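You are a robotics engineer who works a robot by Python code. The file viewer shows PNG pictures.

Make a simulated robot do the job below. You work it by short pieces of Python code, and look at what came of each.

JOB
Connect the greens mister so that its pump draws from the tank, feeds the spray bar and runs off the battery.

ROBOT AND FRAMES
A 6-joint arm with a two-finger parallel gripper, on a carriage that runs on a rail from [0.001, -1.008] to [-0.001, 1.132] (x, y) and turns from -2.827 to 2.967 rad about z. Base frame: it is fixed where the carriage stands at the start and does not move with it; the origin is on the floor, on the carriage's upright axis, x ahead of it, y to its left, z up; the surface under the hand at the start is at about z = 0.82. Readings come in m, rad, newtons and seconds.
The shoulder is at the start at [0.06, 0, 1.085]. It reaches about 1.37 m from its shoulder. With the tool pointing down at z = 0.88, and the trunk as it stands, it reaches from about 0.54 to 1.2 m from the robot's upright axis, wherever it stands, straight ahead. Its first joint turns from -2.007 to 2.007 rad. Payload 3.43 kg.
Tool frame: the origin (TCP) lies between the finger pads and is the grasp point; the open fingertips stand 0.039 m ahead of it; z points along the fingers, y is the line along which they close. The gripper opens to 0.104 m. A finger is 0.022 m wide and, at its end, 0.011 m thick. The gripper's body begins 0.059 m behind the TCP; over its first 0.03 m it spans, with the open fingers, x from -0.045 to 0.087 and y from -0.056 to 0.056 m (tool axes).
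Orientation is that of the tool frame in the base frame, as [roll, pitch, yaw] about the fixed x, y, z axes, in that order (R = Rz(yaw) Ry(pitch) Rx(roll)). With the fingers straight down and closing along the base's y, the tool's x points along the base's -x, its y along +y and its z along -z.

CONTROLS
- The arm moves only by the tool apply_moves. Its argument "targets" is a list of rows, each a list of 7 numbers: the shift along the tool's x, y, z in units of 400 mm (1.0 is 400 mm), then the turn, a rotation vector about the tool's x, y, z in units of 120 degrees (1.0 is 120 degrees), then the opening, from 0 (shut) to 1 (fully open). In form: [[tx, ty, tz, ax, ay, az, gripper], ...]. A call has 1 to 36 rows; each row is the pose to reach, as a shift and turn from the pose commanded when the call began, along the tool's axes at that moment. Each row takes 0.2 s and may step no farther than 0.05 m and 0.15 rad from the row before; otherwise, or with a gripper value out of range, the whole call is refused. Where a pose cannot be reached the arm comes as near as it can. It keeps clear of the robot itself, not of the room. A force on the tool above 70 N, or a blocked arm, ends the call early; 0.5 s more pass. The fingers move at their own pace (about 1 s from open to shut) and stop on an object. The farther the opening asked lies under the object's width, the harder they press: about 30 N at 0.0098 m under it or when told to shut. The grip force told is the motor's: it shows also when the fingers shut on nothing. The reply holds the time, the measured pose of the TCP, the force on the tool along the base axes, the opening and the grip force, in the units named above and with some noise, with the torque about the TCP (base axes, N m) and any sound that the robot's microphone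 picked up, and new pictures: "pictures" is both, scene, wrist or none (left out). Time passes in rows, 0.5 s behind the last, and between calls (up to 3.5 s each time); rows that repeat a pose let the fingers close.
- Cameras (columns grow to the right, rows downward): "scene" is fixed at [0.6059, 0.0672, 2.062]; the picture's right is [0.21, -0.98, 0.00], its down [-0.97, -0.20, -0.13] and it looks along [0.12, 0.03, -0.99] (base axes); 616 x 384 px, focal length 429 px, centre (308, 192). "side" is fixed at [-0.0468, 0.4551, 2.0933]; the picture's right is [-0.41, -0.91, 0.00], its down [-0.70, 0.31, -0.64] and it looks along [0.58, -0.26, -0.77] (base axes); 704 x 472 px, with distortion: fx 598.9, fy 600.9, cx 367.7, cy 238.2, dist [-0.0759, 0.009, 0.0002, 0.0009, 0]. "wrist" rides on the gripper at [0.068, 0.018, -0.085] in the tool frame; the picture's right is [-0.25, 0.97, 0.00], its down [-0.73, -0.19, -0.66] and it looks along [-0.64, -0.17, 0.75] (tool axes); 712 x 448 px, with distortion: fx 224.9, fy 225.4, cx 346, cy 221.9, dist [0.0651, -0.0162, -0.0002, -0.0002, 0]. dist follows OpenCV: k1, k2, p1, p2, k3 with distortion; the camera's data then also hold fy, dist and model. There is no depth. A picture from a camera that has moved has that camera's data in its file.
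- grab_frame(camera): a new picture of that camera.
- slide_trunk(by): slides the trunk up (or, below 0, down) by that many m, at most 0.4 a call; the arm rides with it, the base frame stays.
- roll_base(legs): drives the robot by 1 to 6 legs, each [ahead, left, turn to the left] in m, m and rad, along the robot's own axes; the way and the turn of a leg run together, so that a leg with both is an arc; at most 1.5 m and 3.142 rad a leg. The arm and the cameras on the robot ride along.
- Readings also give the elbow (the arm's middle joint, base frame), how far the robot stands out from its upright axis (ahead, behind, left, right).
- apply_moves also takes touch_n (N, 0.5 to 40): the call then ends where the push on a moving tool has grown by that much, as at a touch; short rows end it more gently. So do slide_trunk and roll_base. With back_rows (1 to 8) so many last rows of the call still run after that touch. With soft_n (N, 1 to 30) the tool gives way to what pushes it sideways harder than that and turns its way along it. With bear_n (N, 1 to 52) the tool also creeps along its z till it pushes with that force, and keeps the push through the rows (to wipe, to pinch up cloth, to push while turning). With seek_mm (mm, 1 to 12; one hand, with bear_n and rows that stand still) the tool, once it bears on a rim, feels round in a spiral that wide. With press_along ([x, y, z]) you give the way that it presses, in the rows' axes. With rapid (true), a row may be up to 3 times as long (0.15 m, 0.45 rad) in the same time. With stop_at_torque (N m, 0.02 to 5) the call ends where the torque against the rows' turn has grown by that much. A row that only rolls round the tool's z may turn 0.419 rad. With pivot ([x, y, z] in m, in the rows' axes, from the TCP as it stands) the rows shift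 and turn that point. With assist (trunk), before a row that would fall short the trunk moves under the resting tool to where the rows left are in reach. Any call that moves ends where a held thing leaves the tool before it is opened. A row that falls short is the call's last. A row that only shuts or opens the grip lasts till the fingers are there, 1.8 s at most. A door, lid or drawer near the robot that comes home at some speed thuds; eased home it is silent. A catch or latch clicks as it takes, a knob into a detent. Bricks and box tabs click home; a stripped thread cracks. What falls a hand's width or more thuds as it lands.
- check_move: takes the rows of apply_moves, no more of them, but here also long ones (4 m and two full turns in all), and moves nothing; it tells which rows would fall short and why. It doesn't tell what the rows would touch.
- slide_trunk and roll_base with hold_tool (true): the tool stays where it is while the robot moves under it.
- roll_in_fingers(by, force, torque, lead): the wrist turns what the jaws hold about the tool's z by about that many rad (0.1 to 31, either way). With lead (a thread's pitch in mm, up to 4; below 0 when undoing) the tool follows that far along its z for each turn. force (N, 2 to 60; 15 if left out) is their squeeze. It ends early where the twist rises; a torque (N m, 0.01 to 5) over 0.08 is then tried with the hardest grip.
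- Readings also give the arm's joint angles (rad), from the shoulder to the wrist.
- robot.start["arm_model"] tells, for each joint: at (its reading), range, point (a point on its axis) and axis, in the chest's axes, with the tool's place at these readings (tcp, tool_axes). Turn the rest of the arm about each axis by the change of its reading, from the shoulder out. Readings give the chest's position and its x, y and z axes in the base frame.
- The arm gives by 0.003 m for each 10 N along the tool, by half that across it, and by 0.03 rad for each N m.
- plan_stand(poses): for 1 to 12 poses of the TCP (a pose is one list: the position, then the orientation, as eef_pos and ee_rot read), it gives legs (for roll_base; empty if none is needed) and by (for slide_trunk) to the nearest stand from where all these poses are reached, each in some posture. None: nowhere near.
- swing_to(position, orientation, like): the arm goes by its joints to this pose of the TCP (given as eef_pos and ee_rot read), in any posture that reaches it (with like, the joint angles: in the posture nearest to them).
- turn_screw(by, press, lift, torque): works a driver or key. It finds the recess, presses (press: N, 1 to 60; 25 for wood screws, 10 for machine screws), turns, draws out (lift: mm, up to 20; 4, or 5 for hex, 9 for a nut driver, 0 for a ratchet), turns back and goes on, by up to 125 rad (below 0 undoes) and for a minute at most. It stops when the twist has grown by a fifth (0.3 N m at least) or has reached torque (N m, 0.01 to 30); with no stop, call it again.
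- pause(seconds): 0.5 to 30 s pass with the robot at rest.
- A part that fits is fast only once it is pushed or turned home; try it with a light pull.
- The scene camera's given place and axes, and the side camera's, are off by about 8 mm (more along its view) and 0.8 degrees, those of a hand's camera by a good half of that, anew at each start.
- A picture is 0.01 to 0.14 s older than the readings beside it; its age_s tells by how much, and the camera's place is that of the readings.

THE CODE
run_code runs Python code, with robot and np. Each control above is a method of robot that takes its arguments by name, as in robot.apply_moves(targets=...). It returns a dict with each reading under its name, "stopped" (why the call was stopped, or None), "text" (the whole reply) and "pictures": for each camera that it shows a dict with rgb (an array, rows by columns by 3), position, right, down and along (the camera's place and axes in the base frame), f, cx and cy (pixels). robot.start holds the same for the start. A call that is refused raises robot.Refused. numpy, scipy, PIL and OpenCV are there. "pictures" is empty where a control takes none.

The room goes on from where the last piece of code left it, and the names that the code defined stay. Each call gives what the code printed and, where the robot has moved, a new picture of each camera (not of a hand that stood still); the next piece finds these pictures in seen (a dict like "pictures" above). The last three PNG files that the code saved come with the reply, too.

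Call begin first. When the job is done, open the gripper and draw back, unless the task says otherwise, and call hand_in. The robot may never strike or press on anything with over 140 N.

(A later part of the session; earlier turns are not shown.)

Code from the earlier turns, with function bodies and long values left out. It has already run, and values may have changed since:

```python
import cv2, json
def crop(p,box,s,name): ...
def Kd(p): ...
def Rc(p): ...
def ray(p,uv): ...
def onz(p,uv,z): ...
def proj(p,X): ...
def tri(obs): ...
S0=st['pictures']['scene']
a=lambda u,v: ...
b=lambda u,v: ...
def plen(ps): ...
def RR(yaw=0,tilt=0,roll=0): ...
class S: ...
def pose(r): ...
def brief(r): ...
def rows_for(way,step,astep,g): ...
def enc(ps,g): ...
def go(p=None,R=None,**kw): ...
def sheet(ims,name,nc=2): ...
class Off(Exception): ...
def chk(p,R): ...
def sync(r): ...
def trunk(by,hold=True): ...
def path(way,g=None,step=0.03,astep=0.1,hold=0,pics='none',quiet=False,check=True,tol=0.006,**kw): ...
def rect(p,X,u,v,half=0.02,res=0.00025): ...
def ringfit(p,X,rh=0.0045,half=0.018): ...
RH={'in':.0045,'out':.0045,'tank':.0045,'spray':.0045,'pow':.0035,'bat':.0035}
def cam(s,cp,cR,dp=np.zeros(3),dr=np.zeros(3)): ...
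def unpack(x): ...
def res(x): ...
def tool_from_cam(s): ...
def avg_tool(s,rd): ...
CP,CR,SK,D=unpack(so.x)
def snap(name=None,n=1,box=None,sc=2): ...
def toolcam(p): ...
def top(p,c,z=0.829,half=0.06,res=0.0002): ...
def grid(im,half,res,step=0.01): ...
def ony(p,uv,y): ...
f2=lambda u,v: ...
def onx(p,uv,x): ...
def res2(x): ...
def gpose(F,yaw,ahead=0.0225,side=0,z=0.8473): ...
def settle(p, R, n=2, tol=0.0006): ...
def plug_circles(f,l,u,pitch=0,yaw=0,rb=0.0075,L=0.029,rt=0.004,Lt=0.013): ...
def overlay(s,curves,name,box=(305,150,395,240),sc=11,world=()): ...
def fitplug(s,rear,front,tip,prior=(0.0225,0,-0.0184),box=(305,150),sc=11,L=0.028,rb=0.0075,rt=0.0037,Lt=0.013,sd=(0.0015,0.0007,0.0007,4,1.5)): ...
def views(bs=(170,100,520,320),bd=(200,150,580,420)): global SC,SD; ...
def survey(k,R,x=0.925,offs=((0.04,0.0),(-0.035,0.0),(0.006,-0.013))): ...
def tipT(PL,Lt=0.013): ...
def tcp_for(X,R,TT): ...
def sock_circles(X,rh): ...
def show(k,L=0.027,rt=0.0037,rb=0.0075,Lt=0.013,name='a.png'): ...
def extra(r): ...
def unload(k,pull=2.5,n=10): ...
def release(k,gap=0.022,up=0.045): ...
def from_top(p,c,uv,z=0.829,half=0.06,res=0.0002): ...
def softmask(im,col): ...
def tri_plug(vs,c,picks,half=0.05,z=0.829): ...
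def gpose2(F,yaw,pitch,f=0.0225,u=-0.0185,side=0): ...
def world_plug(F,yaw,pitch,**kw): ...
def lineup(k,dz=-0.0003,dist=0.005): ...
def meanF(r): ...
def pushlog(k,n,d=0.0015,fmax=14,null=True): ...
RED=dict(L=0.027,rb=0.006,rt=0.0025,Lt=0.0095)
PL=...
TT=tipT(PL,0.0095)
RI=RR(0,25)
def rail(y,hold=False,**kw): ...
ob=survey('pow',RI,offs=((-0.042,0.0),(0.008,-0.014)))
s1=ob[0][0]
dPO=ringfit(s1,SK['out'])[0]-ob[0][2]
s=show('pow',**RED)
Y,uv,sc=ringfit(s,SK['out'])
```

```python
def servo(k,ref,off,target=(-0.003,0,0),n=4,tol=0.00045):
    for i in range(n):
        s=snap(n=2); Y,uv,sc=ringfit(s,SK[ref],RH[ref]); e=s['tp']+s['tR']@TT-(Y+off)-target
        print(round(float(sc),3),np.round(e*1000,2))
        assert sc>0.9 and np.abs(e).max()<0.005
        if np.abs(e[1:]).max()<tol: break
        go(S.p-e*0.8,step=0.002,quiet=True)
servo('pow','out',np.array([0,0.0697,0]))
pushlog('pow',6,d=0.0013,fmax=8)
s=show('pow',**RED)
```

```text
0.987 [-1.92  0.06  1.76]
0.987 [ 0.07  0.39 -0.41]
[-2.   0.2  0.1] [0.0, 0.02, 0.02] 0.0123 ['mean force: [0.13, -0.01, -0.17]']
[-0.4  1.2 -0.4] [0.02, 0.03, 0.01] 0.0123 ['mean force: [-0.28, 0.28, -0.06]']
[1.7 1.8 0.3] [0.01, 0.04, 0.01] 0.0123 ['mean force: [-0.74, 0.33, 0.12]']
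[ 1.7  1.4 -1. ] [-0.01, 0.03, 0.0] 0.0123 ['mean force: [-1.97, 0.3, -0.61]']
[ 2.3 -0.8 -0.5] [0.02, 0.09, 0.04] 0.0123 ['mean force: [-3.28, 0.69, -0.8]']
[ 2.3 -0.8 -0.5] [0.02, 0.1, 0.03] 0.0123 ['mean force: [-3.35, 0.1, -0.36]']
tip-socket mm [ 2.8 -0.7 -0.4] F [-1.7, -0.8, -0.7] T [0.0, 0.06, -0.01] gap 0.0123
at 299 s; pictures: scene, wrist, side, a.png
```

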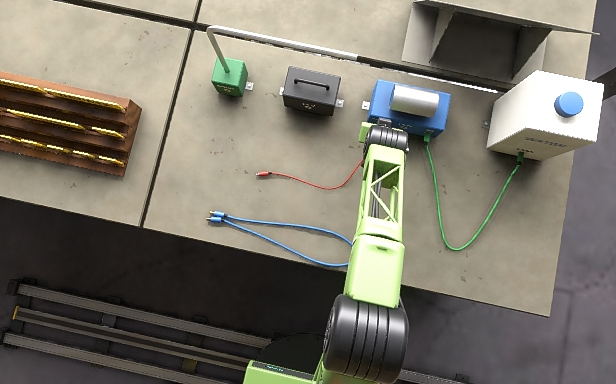

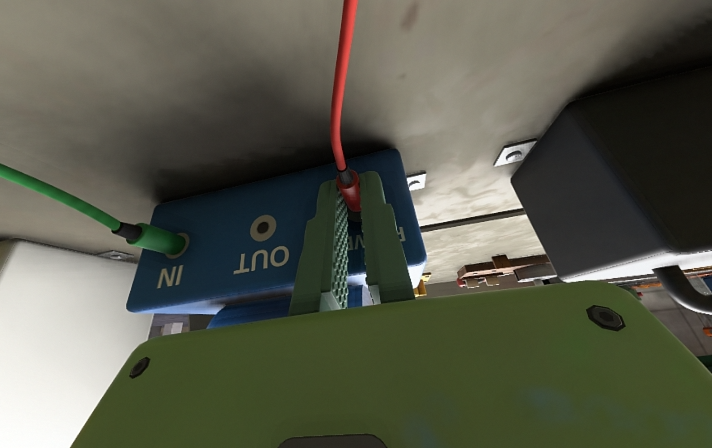

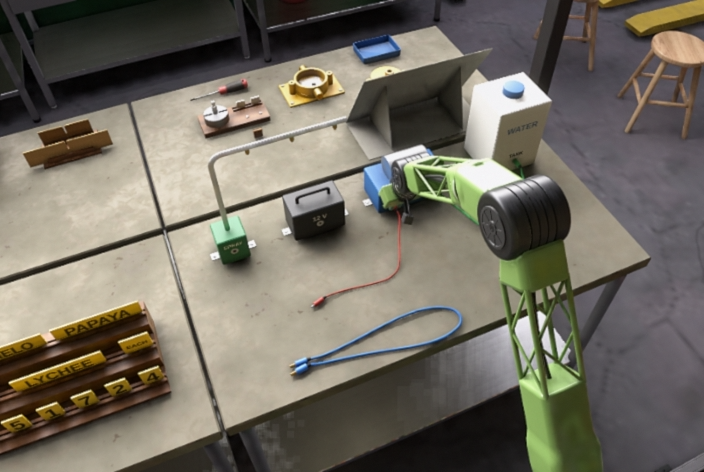

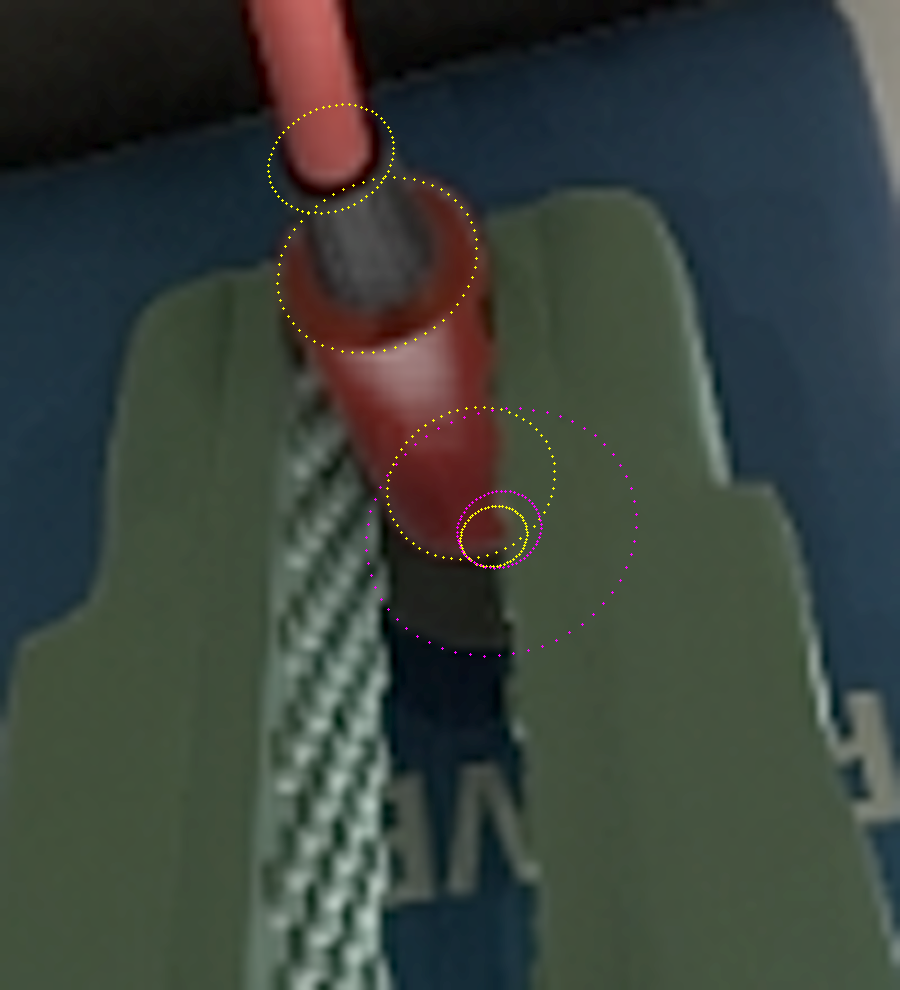

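```python
pushlog('pow',14,d=0.0012,fmax=17)
s=show('pow',**RED)
Y,uv,sc=ringfit(s,SK['out']); print(sc,(s['tp']+s['tR']@TT-(Y+[0,0.0697,0]))*1000)
```

```text
[ 3.2  0.5 -0.6] [0.06, 0.2, 0.06] 0.0123 ['mean force: [-5.33, 1.59, -2.78]']
[ 4.1  0.6 -0.3] [-0.05, 0.15, -0.05] 0.0123 ['mean force: [-7.92, -1.9, -0.58]']
[ 5.6  0.4 -0.4] [-0.03, 0.21, -0.04] 0.0123 ['mean force: [-10.37, -0.64, -0.23]']
[ 6.   0.4 -0.5] [-0.01, 0.24, 0.0] 0.0123 ['mean force: [-11.95, 0.22, -0.76]']
[ 7.7  0.1 -0.4] [0.01, 0.23, -0.01] 0.0123 ['mean force: [-9.07, 0.54, -0.73]']
[ 8.6  1.2 -0. ] [0.02, 0.19, 0.0] 0.0123 ['mean force: [-9.47, 0.47, -0.37]', 'heard: snap']
[ 9.6  1.  -0.3] [0.01, 0.27, 0.02] 0.0123 ['mean force: [-8.94, 1.15, -2.73]']
[10.2  0.5 -0.2] [0.07, 0.27, 0.11] 0.0123 ['mean force: [-15.17, 2.56, 0.29]']
[10.2  0.4 -0.2] [0.01, 0.38, 0.0] 0.0123 ['mean force: [-21.38, -0.01, -0.6]']
tip-socket mm [10.1  0.4  0.4] F [-20.5, -1.1, -1.1] T [-0.01, 0.38, -0.02] gap 0.0123
0.98758453 [9.9314 0.3368 0.5383]
at 308 s; pictures: scene, wrist, side, a.png
```

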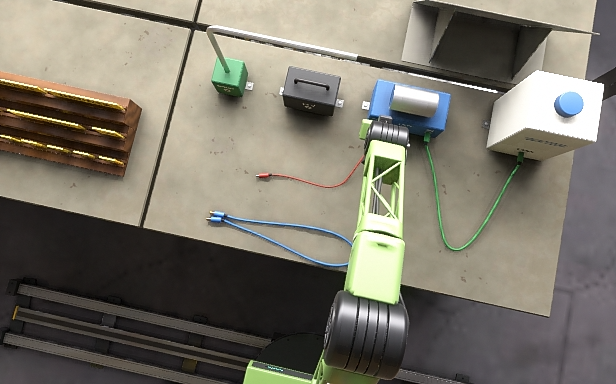

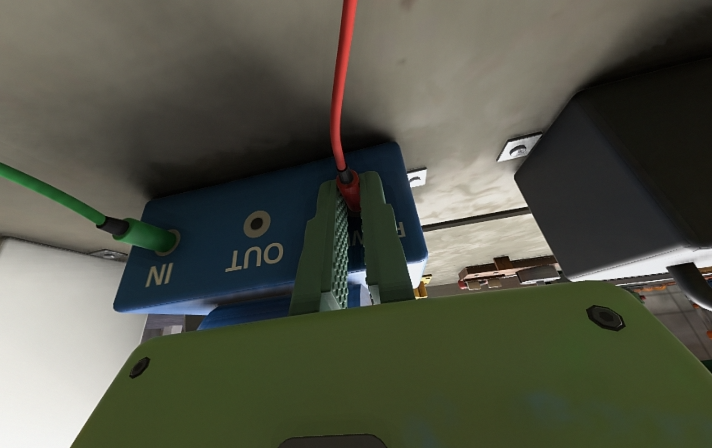

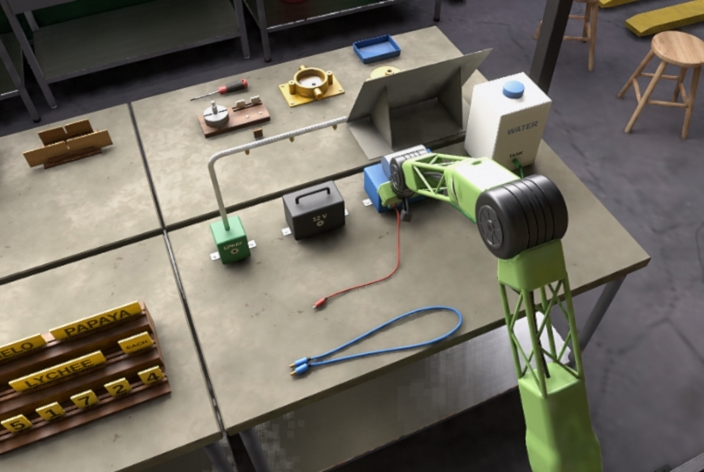

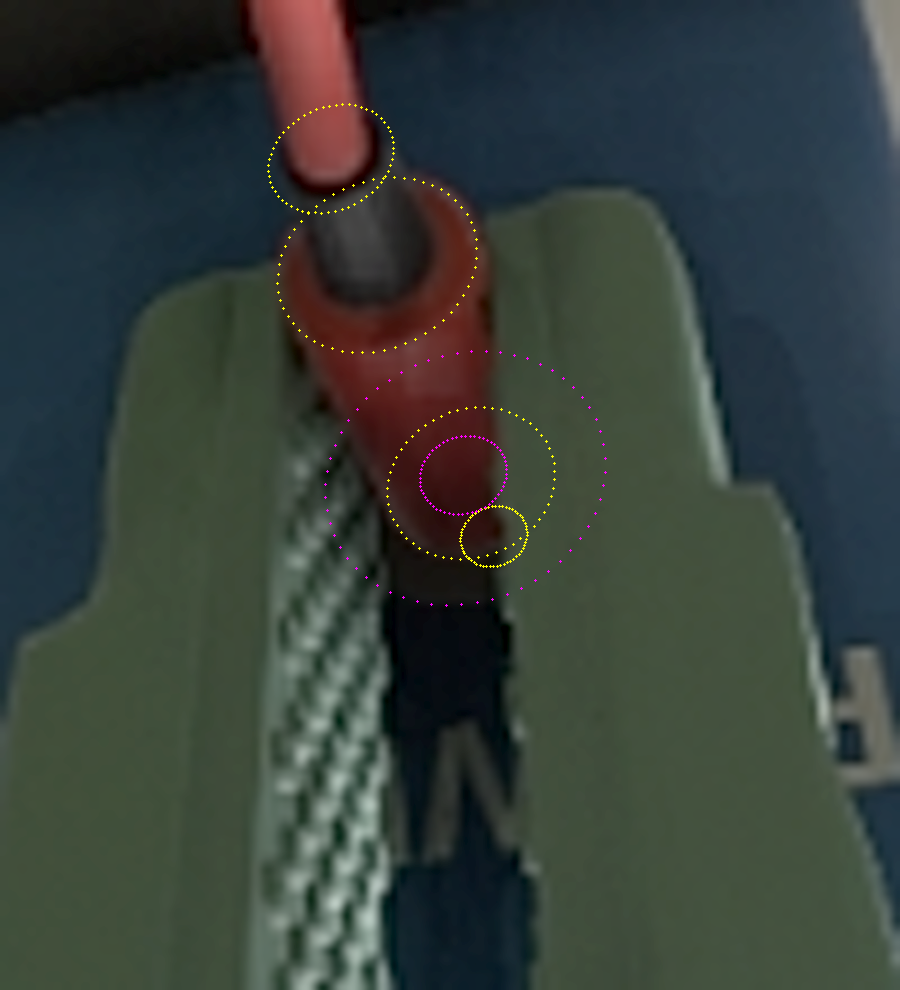

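```python
unload('pow',pull=2)
release('pow',gap=0.02)
go((0.86,-0.06,0.96),RR(0,15),step=0.015,g=0.3); s=snap('b.png',2,(160,60,560,300),3)
SC=robot.grab_frame(camera='scene')['pictures']['scene']
dS=np.array([0.7930,0.4602,0.8275])-onz(S0,a(53,419),0.8275); print(dS)
print(onz(SC,(262,176),0.8275)+dS)
rail(0.17)
go((0.785,0.24,0.92),RR(20,5),step=0.02); A=snap(n=2)
go((0.77,0.27,0.91),RR(105,0),step=0.02); B=snap(n=2); print(S.r['joint angles'])
sheet([grid(top(p,(0.76,0.235),z=0.828,half=0.06),0.06,0.0002) for p in (A,B)],'a.png',2)
```

```text
[10.1  0.4 -0.3] [-17.4, -0.8, 0.2] ['mean force: [-17.24, 0.08, -0.16]']
[10.2  0.5 -0.2] [-13.1, -0.1, 0.7] ['mean force: [-13.59, 0.31, 0.57]']
[10.2  0.4 -0.2] [-6.3, 1.7, -1.1] ['mean force: [-7.44, 1.34, -1.08]']
[10.2  0.4 -0.2] [-3.4, 1.5, -0.2] ['mean force: [-3.16, 1.85, -0.64]']
[10.1  0.4 -0.2] [3.7, 1.0, 0.8] ['mean force: [4.38, 0.92, -0.07]']
t 314.0 p [ 0.9574 -0.0679  0.8851] dp [-0.   0.2  2.4] dR [-0.13 -0.27 -0.15] F [-0.1, 0.3, 0.3] T [0.0, -0.02, 0.0] gap 0.0196 gf 0.3 stop None []
['mean force: [0.03, 0.01, 0.1]']
t 317.0 p [ 0.9378 -0.0658  0.9295] dp [ 0.4  2.3 -0.2] dR [-0.13 -0.27 -0.15] F [0.9, 0.5, -0.4] T [-0.03, 0.0, -0.01] gap 0.0196 gf 0.0 stop None []
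[]
t 318.6 p [ 0.8599 -0.058   0.9604] dp [-0.1  2.   0.4] dR [-0.25 -0.3  -0.16] F [-0.6, -0.5, -0.2] T [-0.02, 0.03, 0.02] gap 0.0315 gf 0.0 stop None []
[-0.019  -0.0126 -0.    ]
[0.7608 0.2282 0.8275]
t 321.0 p [0.8601 0.1715 0.9607] dp [0. 0. 0.] dR [0. 0. 0.] F [-0.1, -0.1, 0.3] T [0.0, 0.0, -0.02] gap 0.0315 gf 0.1 stop None []
base [-0.0008, 0.1711, 0.7683] [-0.0004, 0.167, -0.012] [-0.014, 0.433, 0.0, 1.705, -0.01, 0.735, 0.01]
t 322.6 p [0.7848 0.2411 0.9203] dp [-0.2  1.1  0.3] dR [-0.31 -0.09 -0.05] F [-0.2, 0.2, -0.8] T [0.0, 0.03, 0.01] gap 0.0315 gf 0.0 stop None []
t 326.5 p [0.7707 0.27   0.9095] dp [ 0.7  0.  -0.5] dR [ 0.28  0.05 -0.  ] F [-0.2, -0.1, 0.0] T [0.03, -0.02, 0.0] gap 0.0315 gf 0.0 stop None []
[-0.148, 0.429, 0.0, 1.819, 0.003, 0.892, -1.695]
at 327 s; pictures: scene, wrist, side, b.png, a.png
```

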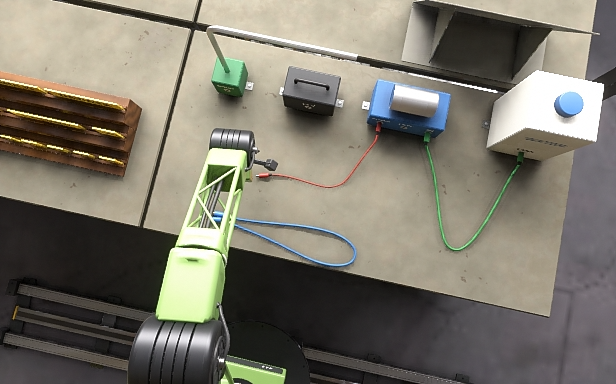

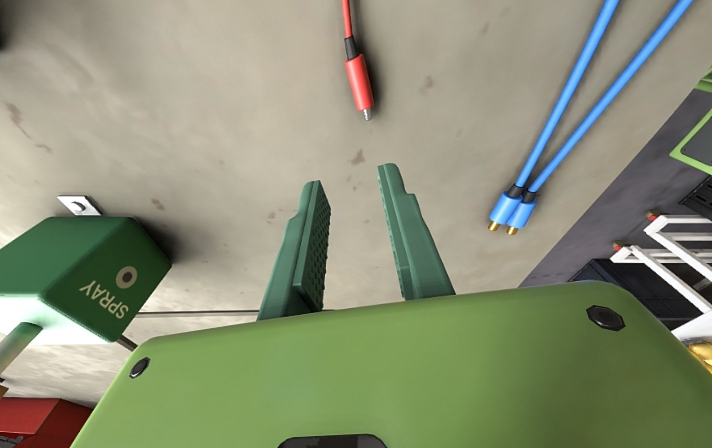

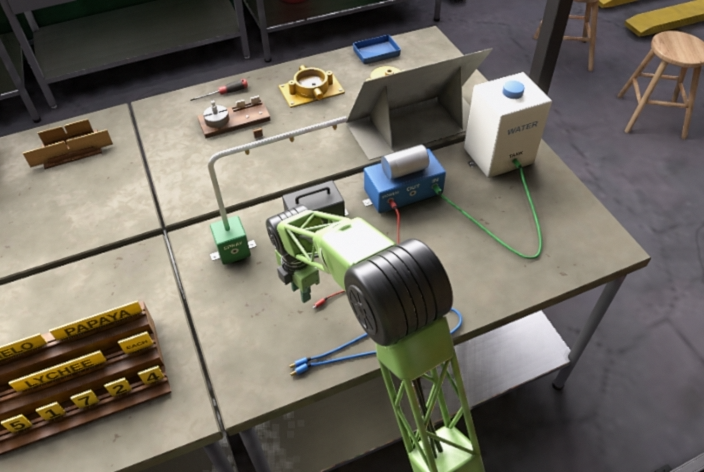

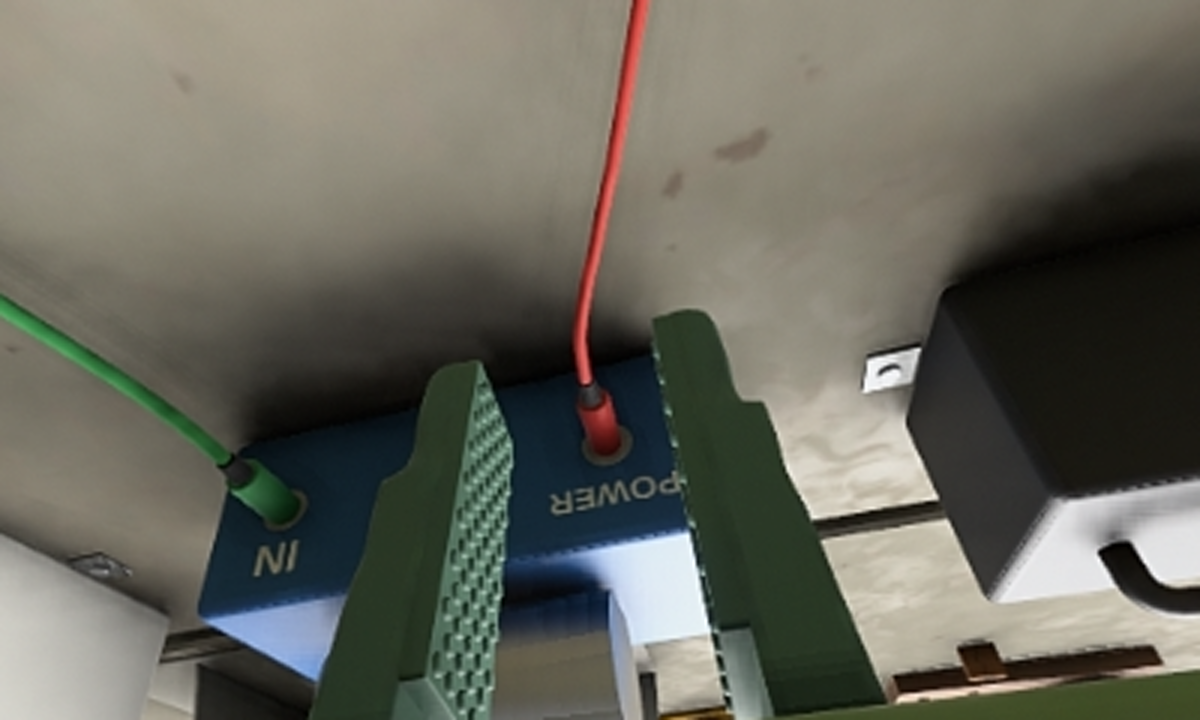

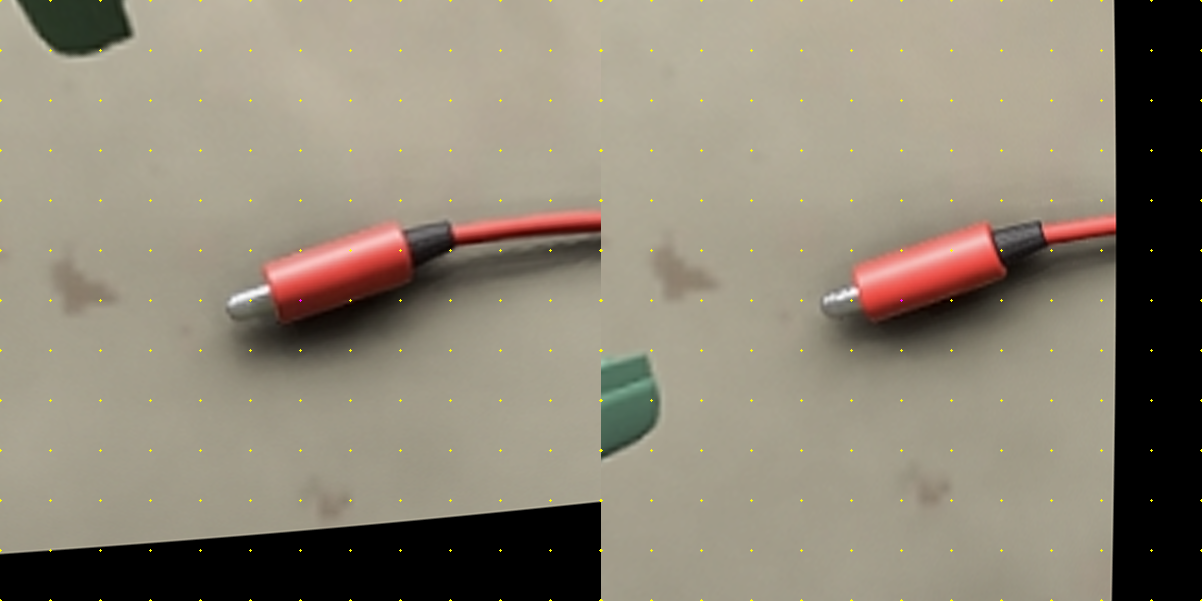

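```python
F=np.array([0.7611,0.2413,0.8275]); yaw=108.3
def hover(F,yaw,pitch,dims,gap,f=0.023,u=-0.0183,side=0):
    p_,R_=gpose2(F,yaw,pitch,f=f,u=u,side=side); print(p_)
    go(p_+[0,0,0.04],R_,g=gap/0.104,step=0.015,astep=0.08,quiet=True)
    go(p_+[0,0,0.021],R_,step=0.008,quiet=True)
    print(settle(p_+[0,0,0.021],R_,n=1))
    s=snap(n=3); print(s['tp'],S.r['joint angles'])
    overlay(s,[],'a.png',box=(295,100,405,210),sc=9,world=world_plug(F,yaw,pitch,**dims)); return s
s=hover(F,yaw,0,RED,0.019)
```

```text
[0.7683 0.2195 0.8458]
[ 0.0004 -0.0023  0.0015]
[0.7678 0.2187 0.8674] [0.042, 0.508, 0.0, 1.833, 0.48, 1.021, -2.239]
at 331 s; pictures: scene, wrist, side, a.png
```

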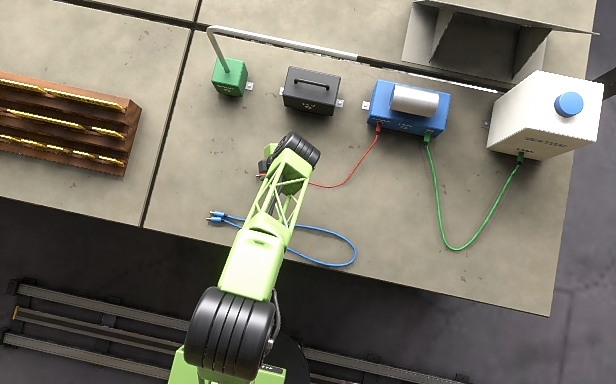

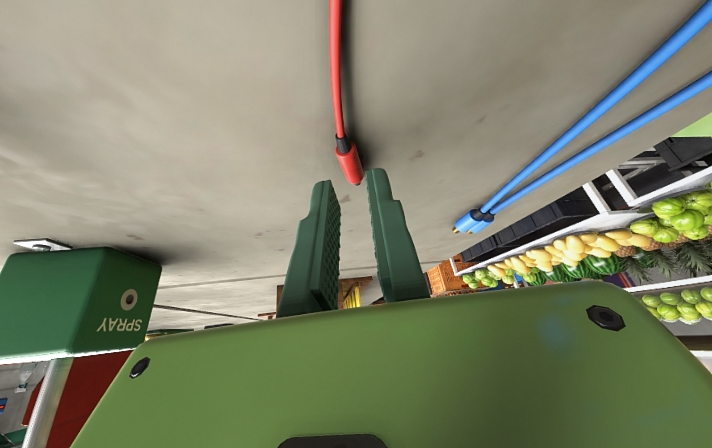

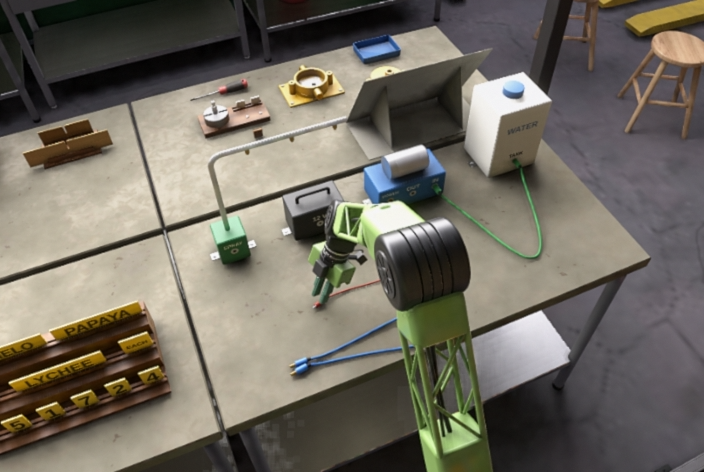

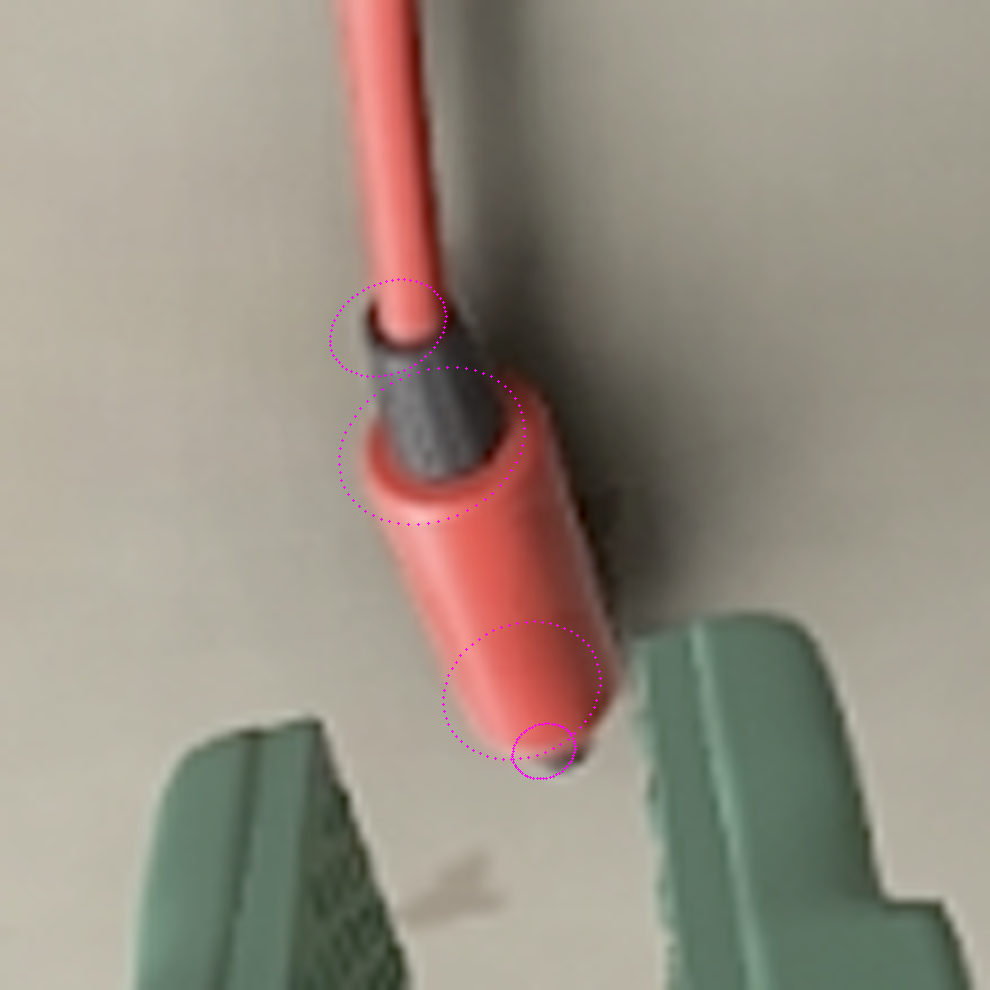

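```python
def adj(F,yaw,fw,left):
    a=np.radians(yaw); return np.array(F)+fw*np.array([np.cos(a),np.sin(a),0])+left*np.array([-np.sin(a),np.cos(a),0])
def grab(s,F,yaw,pitch,dims,f=0.023,u=-0.0183,side=0,lift=0.03):
    S.p,S.R=s['tp'],s['tR']
    p_,R_=gpose2(F,yaw,pitch,f=f,u=u,side=side)
    go(p_+[0,0,0.016],R_,step=0.003,quiet=True)
    r=go(p_,R_,step=0.0015,touch_n=3)
    s=snap(n=2); print('off',s['tp']-p_)
    overlay(s,plug_circles(f,0,u,**dims),'b.png',sc=8)
    assert s['tp'][2]-p_[2]<0.0025
    r=go(g=0.0,hold=3)
    r=go(S.p+[0,0,lift],step=0.008); s=snap(n=3)
    overlay(s,plug_circles(f,0,u,**dims),'a.png'); return s
s=grab(s,adj(F,yaw,-0.0004,0.0013),107.8,0,RED)
```

```text
t 334.3 p [0.7681 0.2172 0.8465] dp [ 1.1 -1.4  0.7] dR [-0.01 -0.04  0.39] F [1.0, 0.1, 2.2] T [-0.03, -0.05, -0.02] gap 0.0188 gf 0.0 stop None []
off [ 0.0014 -0.0004  0.0005]
t 336.2 p [0.769  0.2185 0.8448] dp [ 2.  -0.1 -1. ] dR [-0.01 -0.04  0.39] F [-0.5, 0.0, 0.5] T [-0.02, -0.04, -0.02] gap 0.0115 gf 25.4 stop None []
t 337.5 p [0.7701 0.2176 0.875 ] dp [ 3.1 -1.  -0.8] dR [-0.01 -0.04  0.39] F [-1.1, -0.7, -0.5] T [0.01, 0.01, 0.0] gap 0.0115 gf 25.5 stop None []
at 338 s; pictures: scene, wrist, side, b.png, a.png
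```

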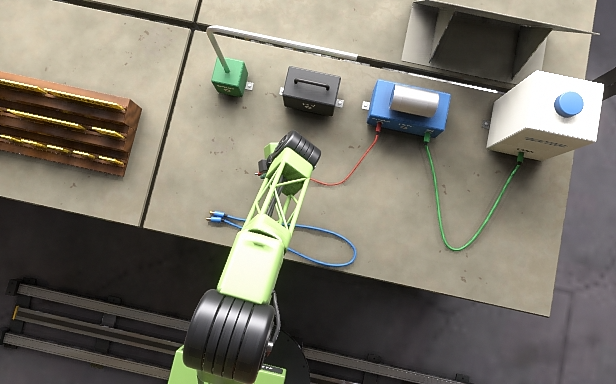

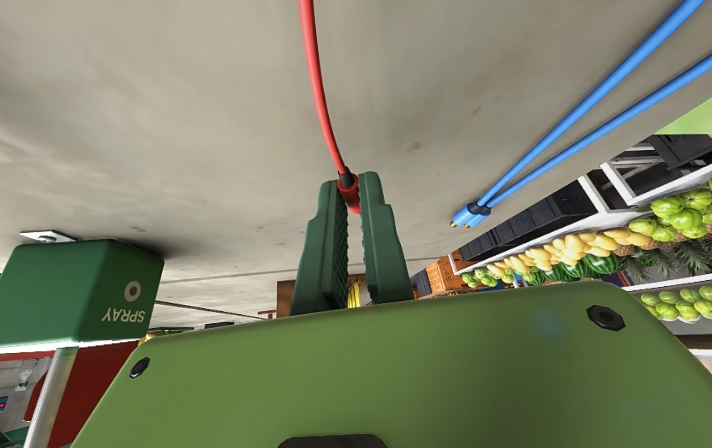

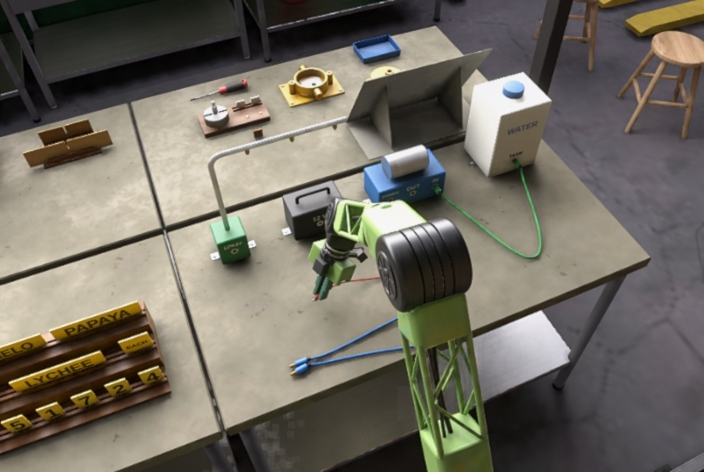

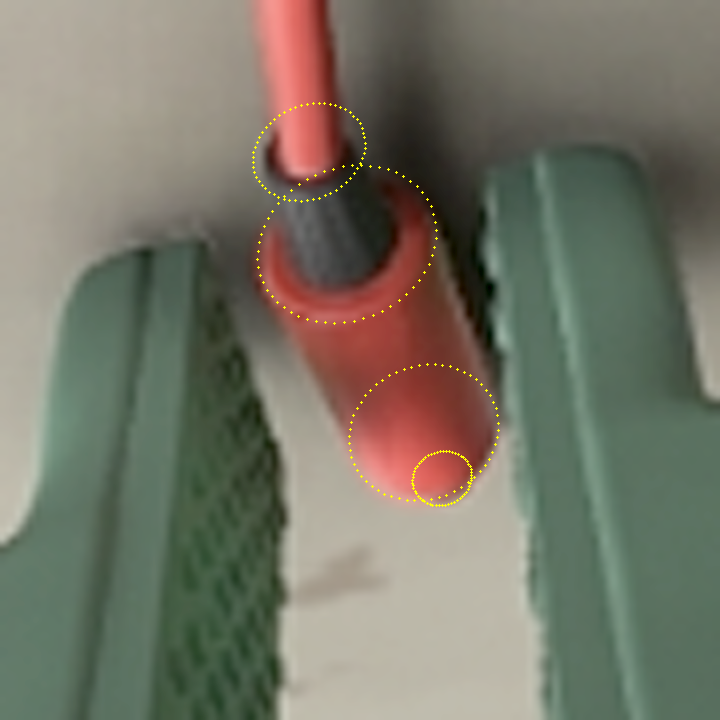

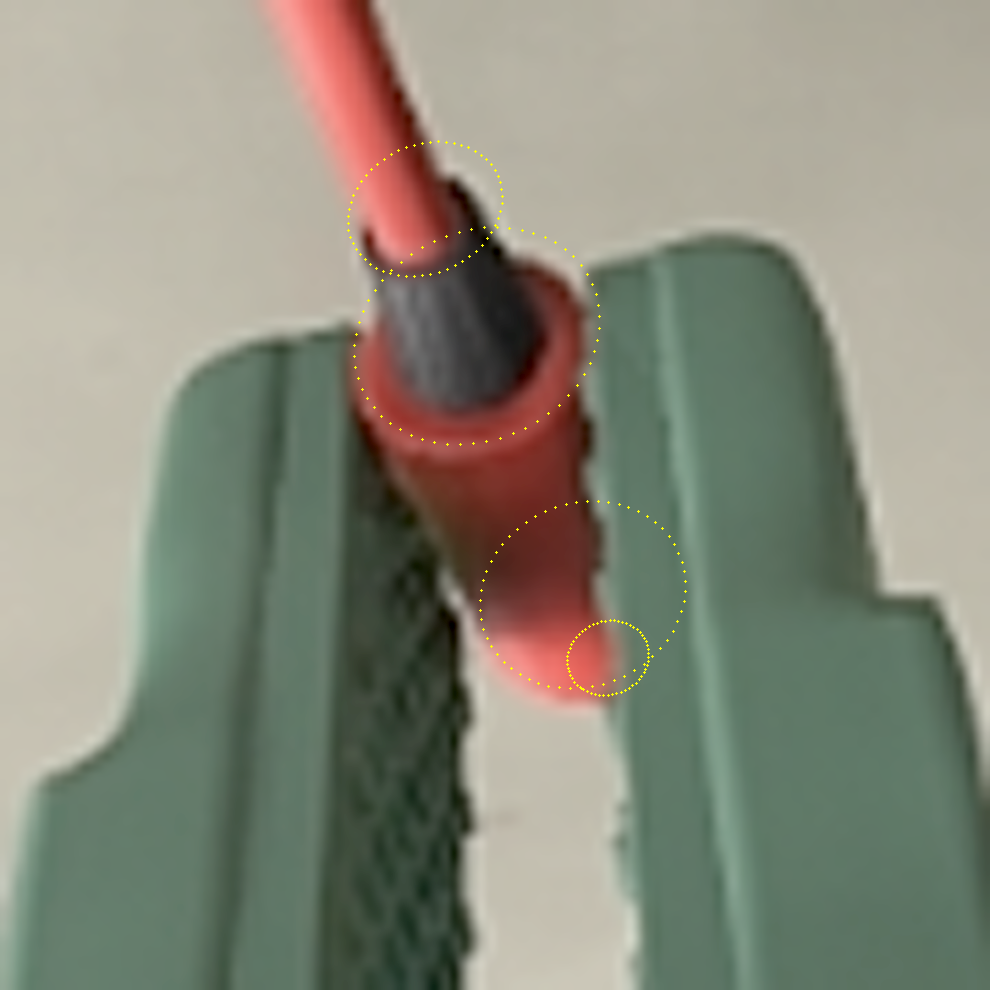

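```python
PL=fitplug(s,[(352,375),(365,420),(405,450),(455,457),(520,435),(585,335),(572,290),(540,262)],[(480,640),(500,678),(540,698),(575,704),(605,700)],[],prior=(0.0237,0,-0.0178),sd=(0.001,0.0007,0.0005,2,1.5),**RED)
TT=tipT(PL,0.0095); RI=RR(0,25)
path([((0.81,0.19,0.89),RR(80,25)),((0.865,0.16,0.89),RR(40,25)),((0.905,0.14,0.89),RI)],step=0.012,astep=0.07)
ob=survey('bat',RI,offs=((-0.042,0.0),(-0.05,-0.006),(0.008,-0.014)))
s=show('bat',**RED)
```

```text
plug [ 24.4309  -0.4358 -17.9682   1.2512   0.8069] cost 2.8629691111083426
t 343.9 p [0.9082 0.1398 0.8906] dp [ 3.2 -0.2  0.6] dR [0.08 0.02 0.19] F [0.8, -0.4, -0.5] T [-0.01, 0.0, -0.05] gap 0.0115 gf 25.9 stop None []
bat -0.042 0.0 [0.9797 0.142  0.867 ] 0.976
bat -0.05 -0.006 [0.9797 0.1418 0.8662] 0.975
bat 0.008 -0.014 [0.9797 0.1423 0.8659] 0.427
tri [0.9908 0.1443 0.8618] [array([ 0.1, -0.3]), array([-0.1,  0.3])]
tip-socket mm [-18.8   5.  -14.4] F [0.2, 0.4, -0.3] T [-0.01, 0.0, -0.01] gap 0.0115
at 349 s; pictures: scene, wrist, side, b.png, a.png
```

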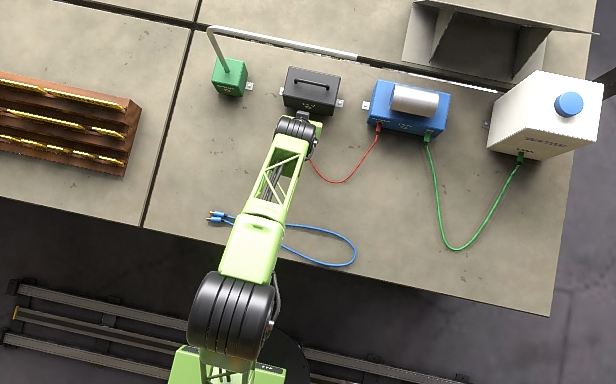

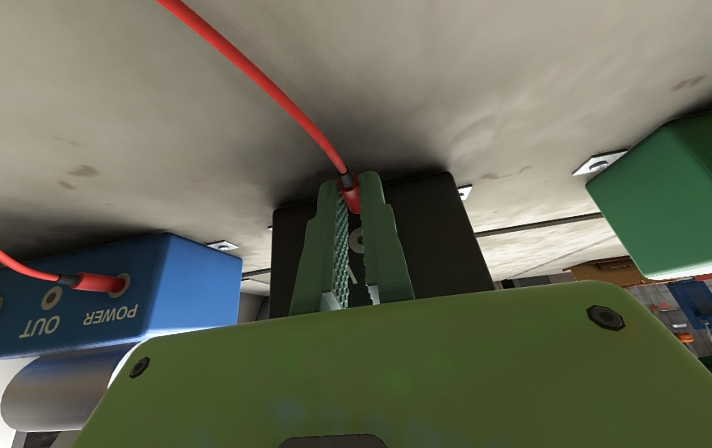

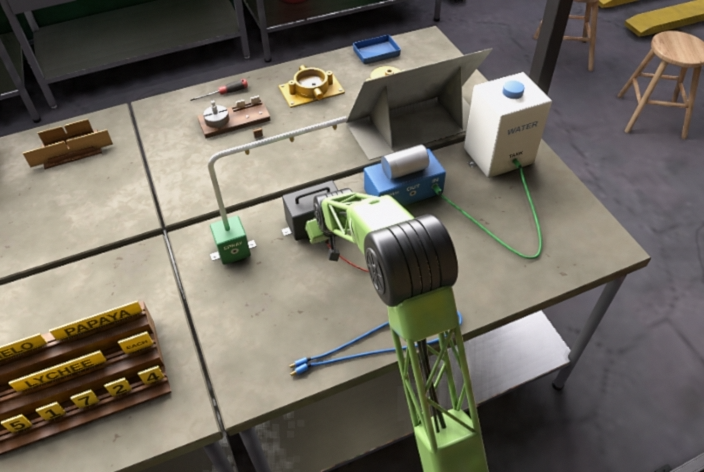

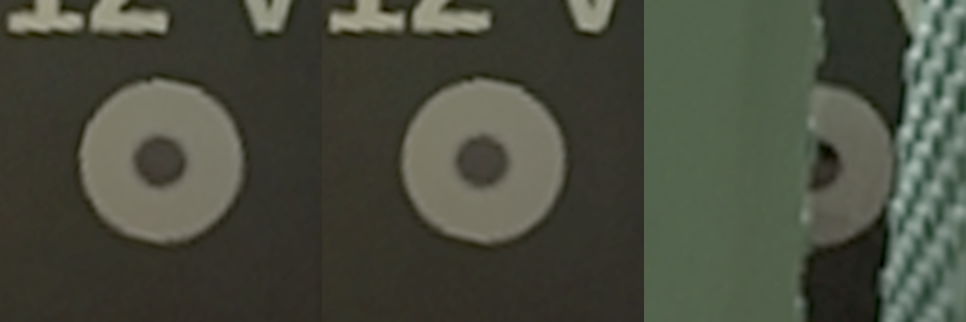

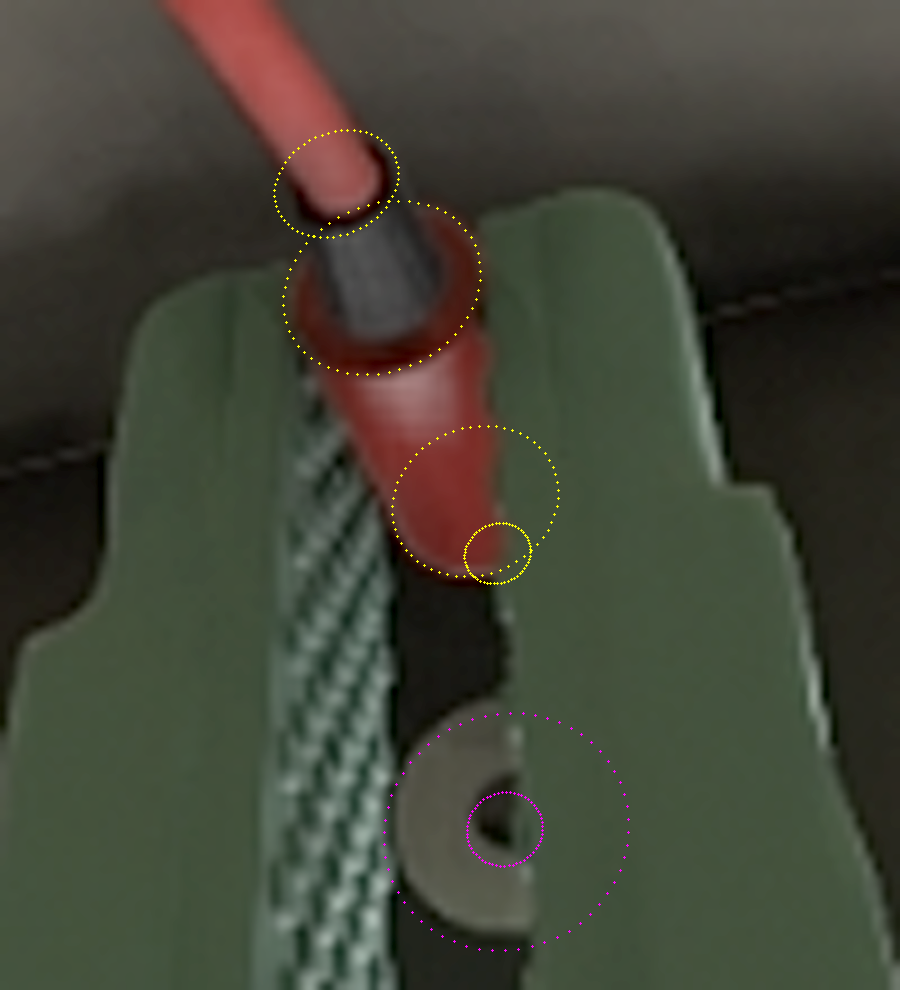

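```python
SK['bat']=np.array([0.9797,0.1417,0.8663])
def handmask(strip=((349.5,217),(358.5,217),(366,290),(350,290))):
    m=np.full((448,712),255,np.uint8)
    cv2.fillPoly(m,[np.array([(313,176),(335,160),(386,166),(400,203),(424,298),(712,275),(712,448),(0,448),(0,345),(282,312),(300,218)])],0)
    cv2.fillPoly(m,[np.round(np.array(strip)).astype(np.int32)],255)
    return m
def facefit(s,ref,Xref,X,mask,half=0.03,res=0.00025,rng=14,dbg=None):
    def rr(p,X):
        im=rect(p,X,(0,-1,0),(0,0,-1),half,res).astype(np.float32)
        q=dict(p); q['rgb']=mask; mk=rect(q,X,(0,-1,0),(0,0,-1),half,res)>250
        return im,mk
    A,ma=rr(ref,Xref); B,mb=rr(s,X)
    a=np.log(A[...,0]+8); b=np.log(B[...,0]+8); a=cv2.GaussianBlur(a,(0,0),1.2); b=cv2.GaussianBlur(b,(0,0),1.2)
    ma[-60:]=False; k=np.ones((5,5),np.uint8); ma=cv2.erode(ma.astype(np.uint8),k)>0; mb=cv2.erode(mb.astype(np.uint8),k)>0
    ga=np.stack(np.gradient(a),-1); gb=np.stack(np.gradient(b),-1)
    M=np.zeros((2*rng+1,2*rng+1))
    for i in range(-rng,rng+1):
        for j in range(-rng,rng+1):
            g=np.roll(ga,(i,j),(0,1)); m=np.roll(ma,(i,j),(0,1))&mb
            M[i+rng,j+rng]=(g[m]*gb[m]).sum()/np.sqrt((g[m]**2).sum()*(gb[m]**2).sum())
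    i,j=np.unravel_index(M.argmax(),M.shape); di=dj=0
    sub=lambda a,b,c:0.5*(a-c)/(a-2*b+c)
    if 0<i<2*rng and 0<j<2*rng: di=sub(*M[i-1:i+2,j]); dj=sub(*M[i,j-1:j+2])
    if dbg: sheet([cv2.resize((255*((im*(0.4+0.6*m[...,None]))/255).clip(0,1)**0.6).astype(np.uint8),None,fx=2,fy=2) for im,m in((A,ma),(B,mb))],dbg)
    return X+np.array([0,-(j+dj-rng)*res,-(i+di-rng)*res]),M.max()
def servo2(k,ref,Xref,mask,target=(-0.003,0,0),n=4,tol=0.0005):
    for i in range(n):
        s=snap(n=3); Y,sc=facefit(s,ref,Xref,SK[k],mask,dbg='b.png'); e=s['tp']+s['tR']@TT-Y-target
        print(round(float(sc),3),np.round((Y-SK[k])*1000,2),np.round(e*1000,2))
        if sc<0.6 or np.abs(e).max()>0.005: print('poor match'); return False
        if np.abs(e[1:]).max()<tol: return True
        go(S.p-e*0.8,step=0.002,quiet=True)
REF=(ob[1][0],ob[1][2]); MK=handmask()
lineup('bat',dz=0)
print(servo2('bat',*REF,MK)); s=show('bat',**RED)
```

```text
[ 0.     -0.0015 -0.0004]
0.909 [ 0.   -0.24 -0.93] [-1.33  0.45 -0.03]
True
tip-socket mm [-4.3  0.3 -1. ] F [0.0, 0.1, -0.8] T [0.02, -0.03, 0.01] gap 0.0115
at 354 s; pictures: scene, wrist, side, b.png, a.png
```

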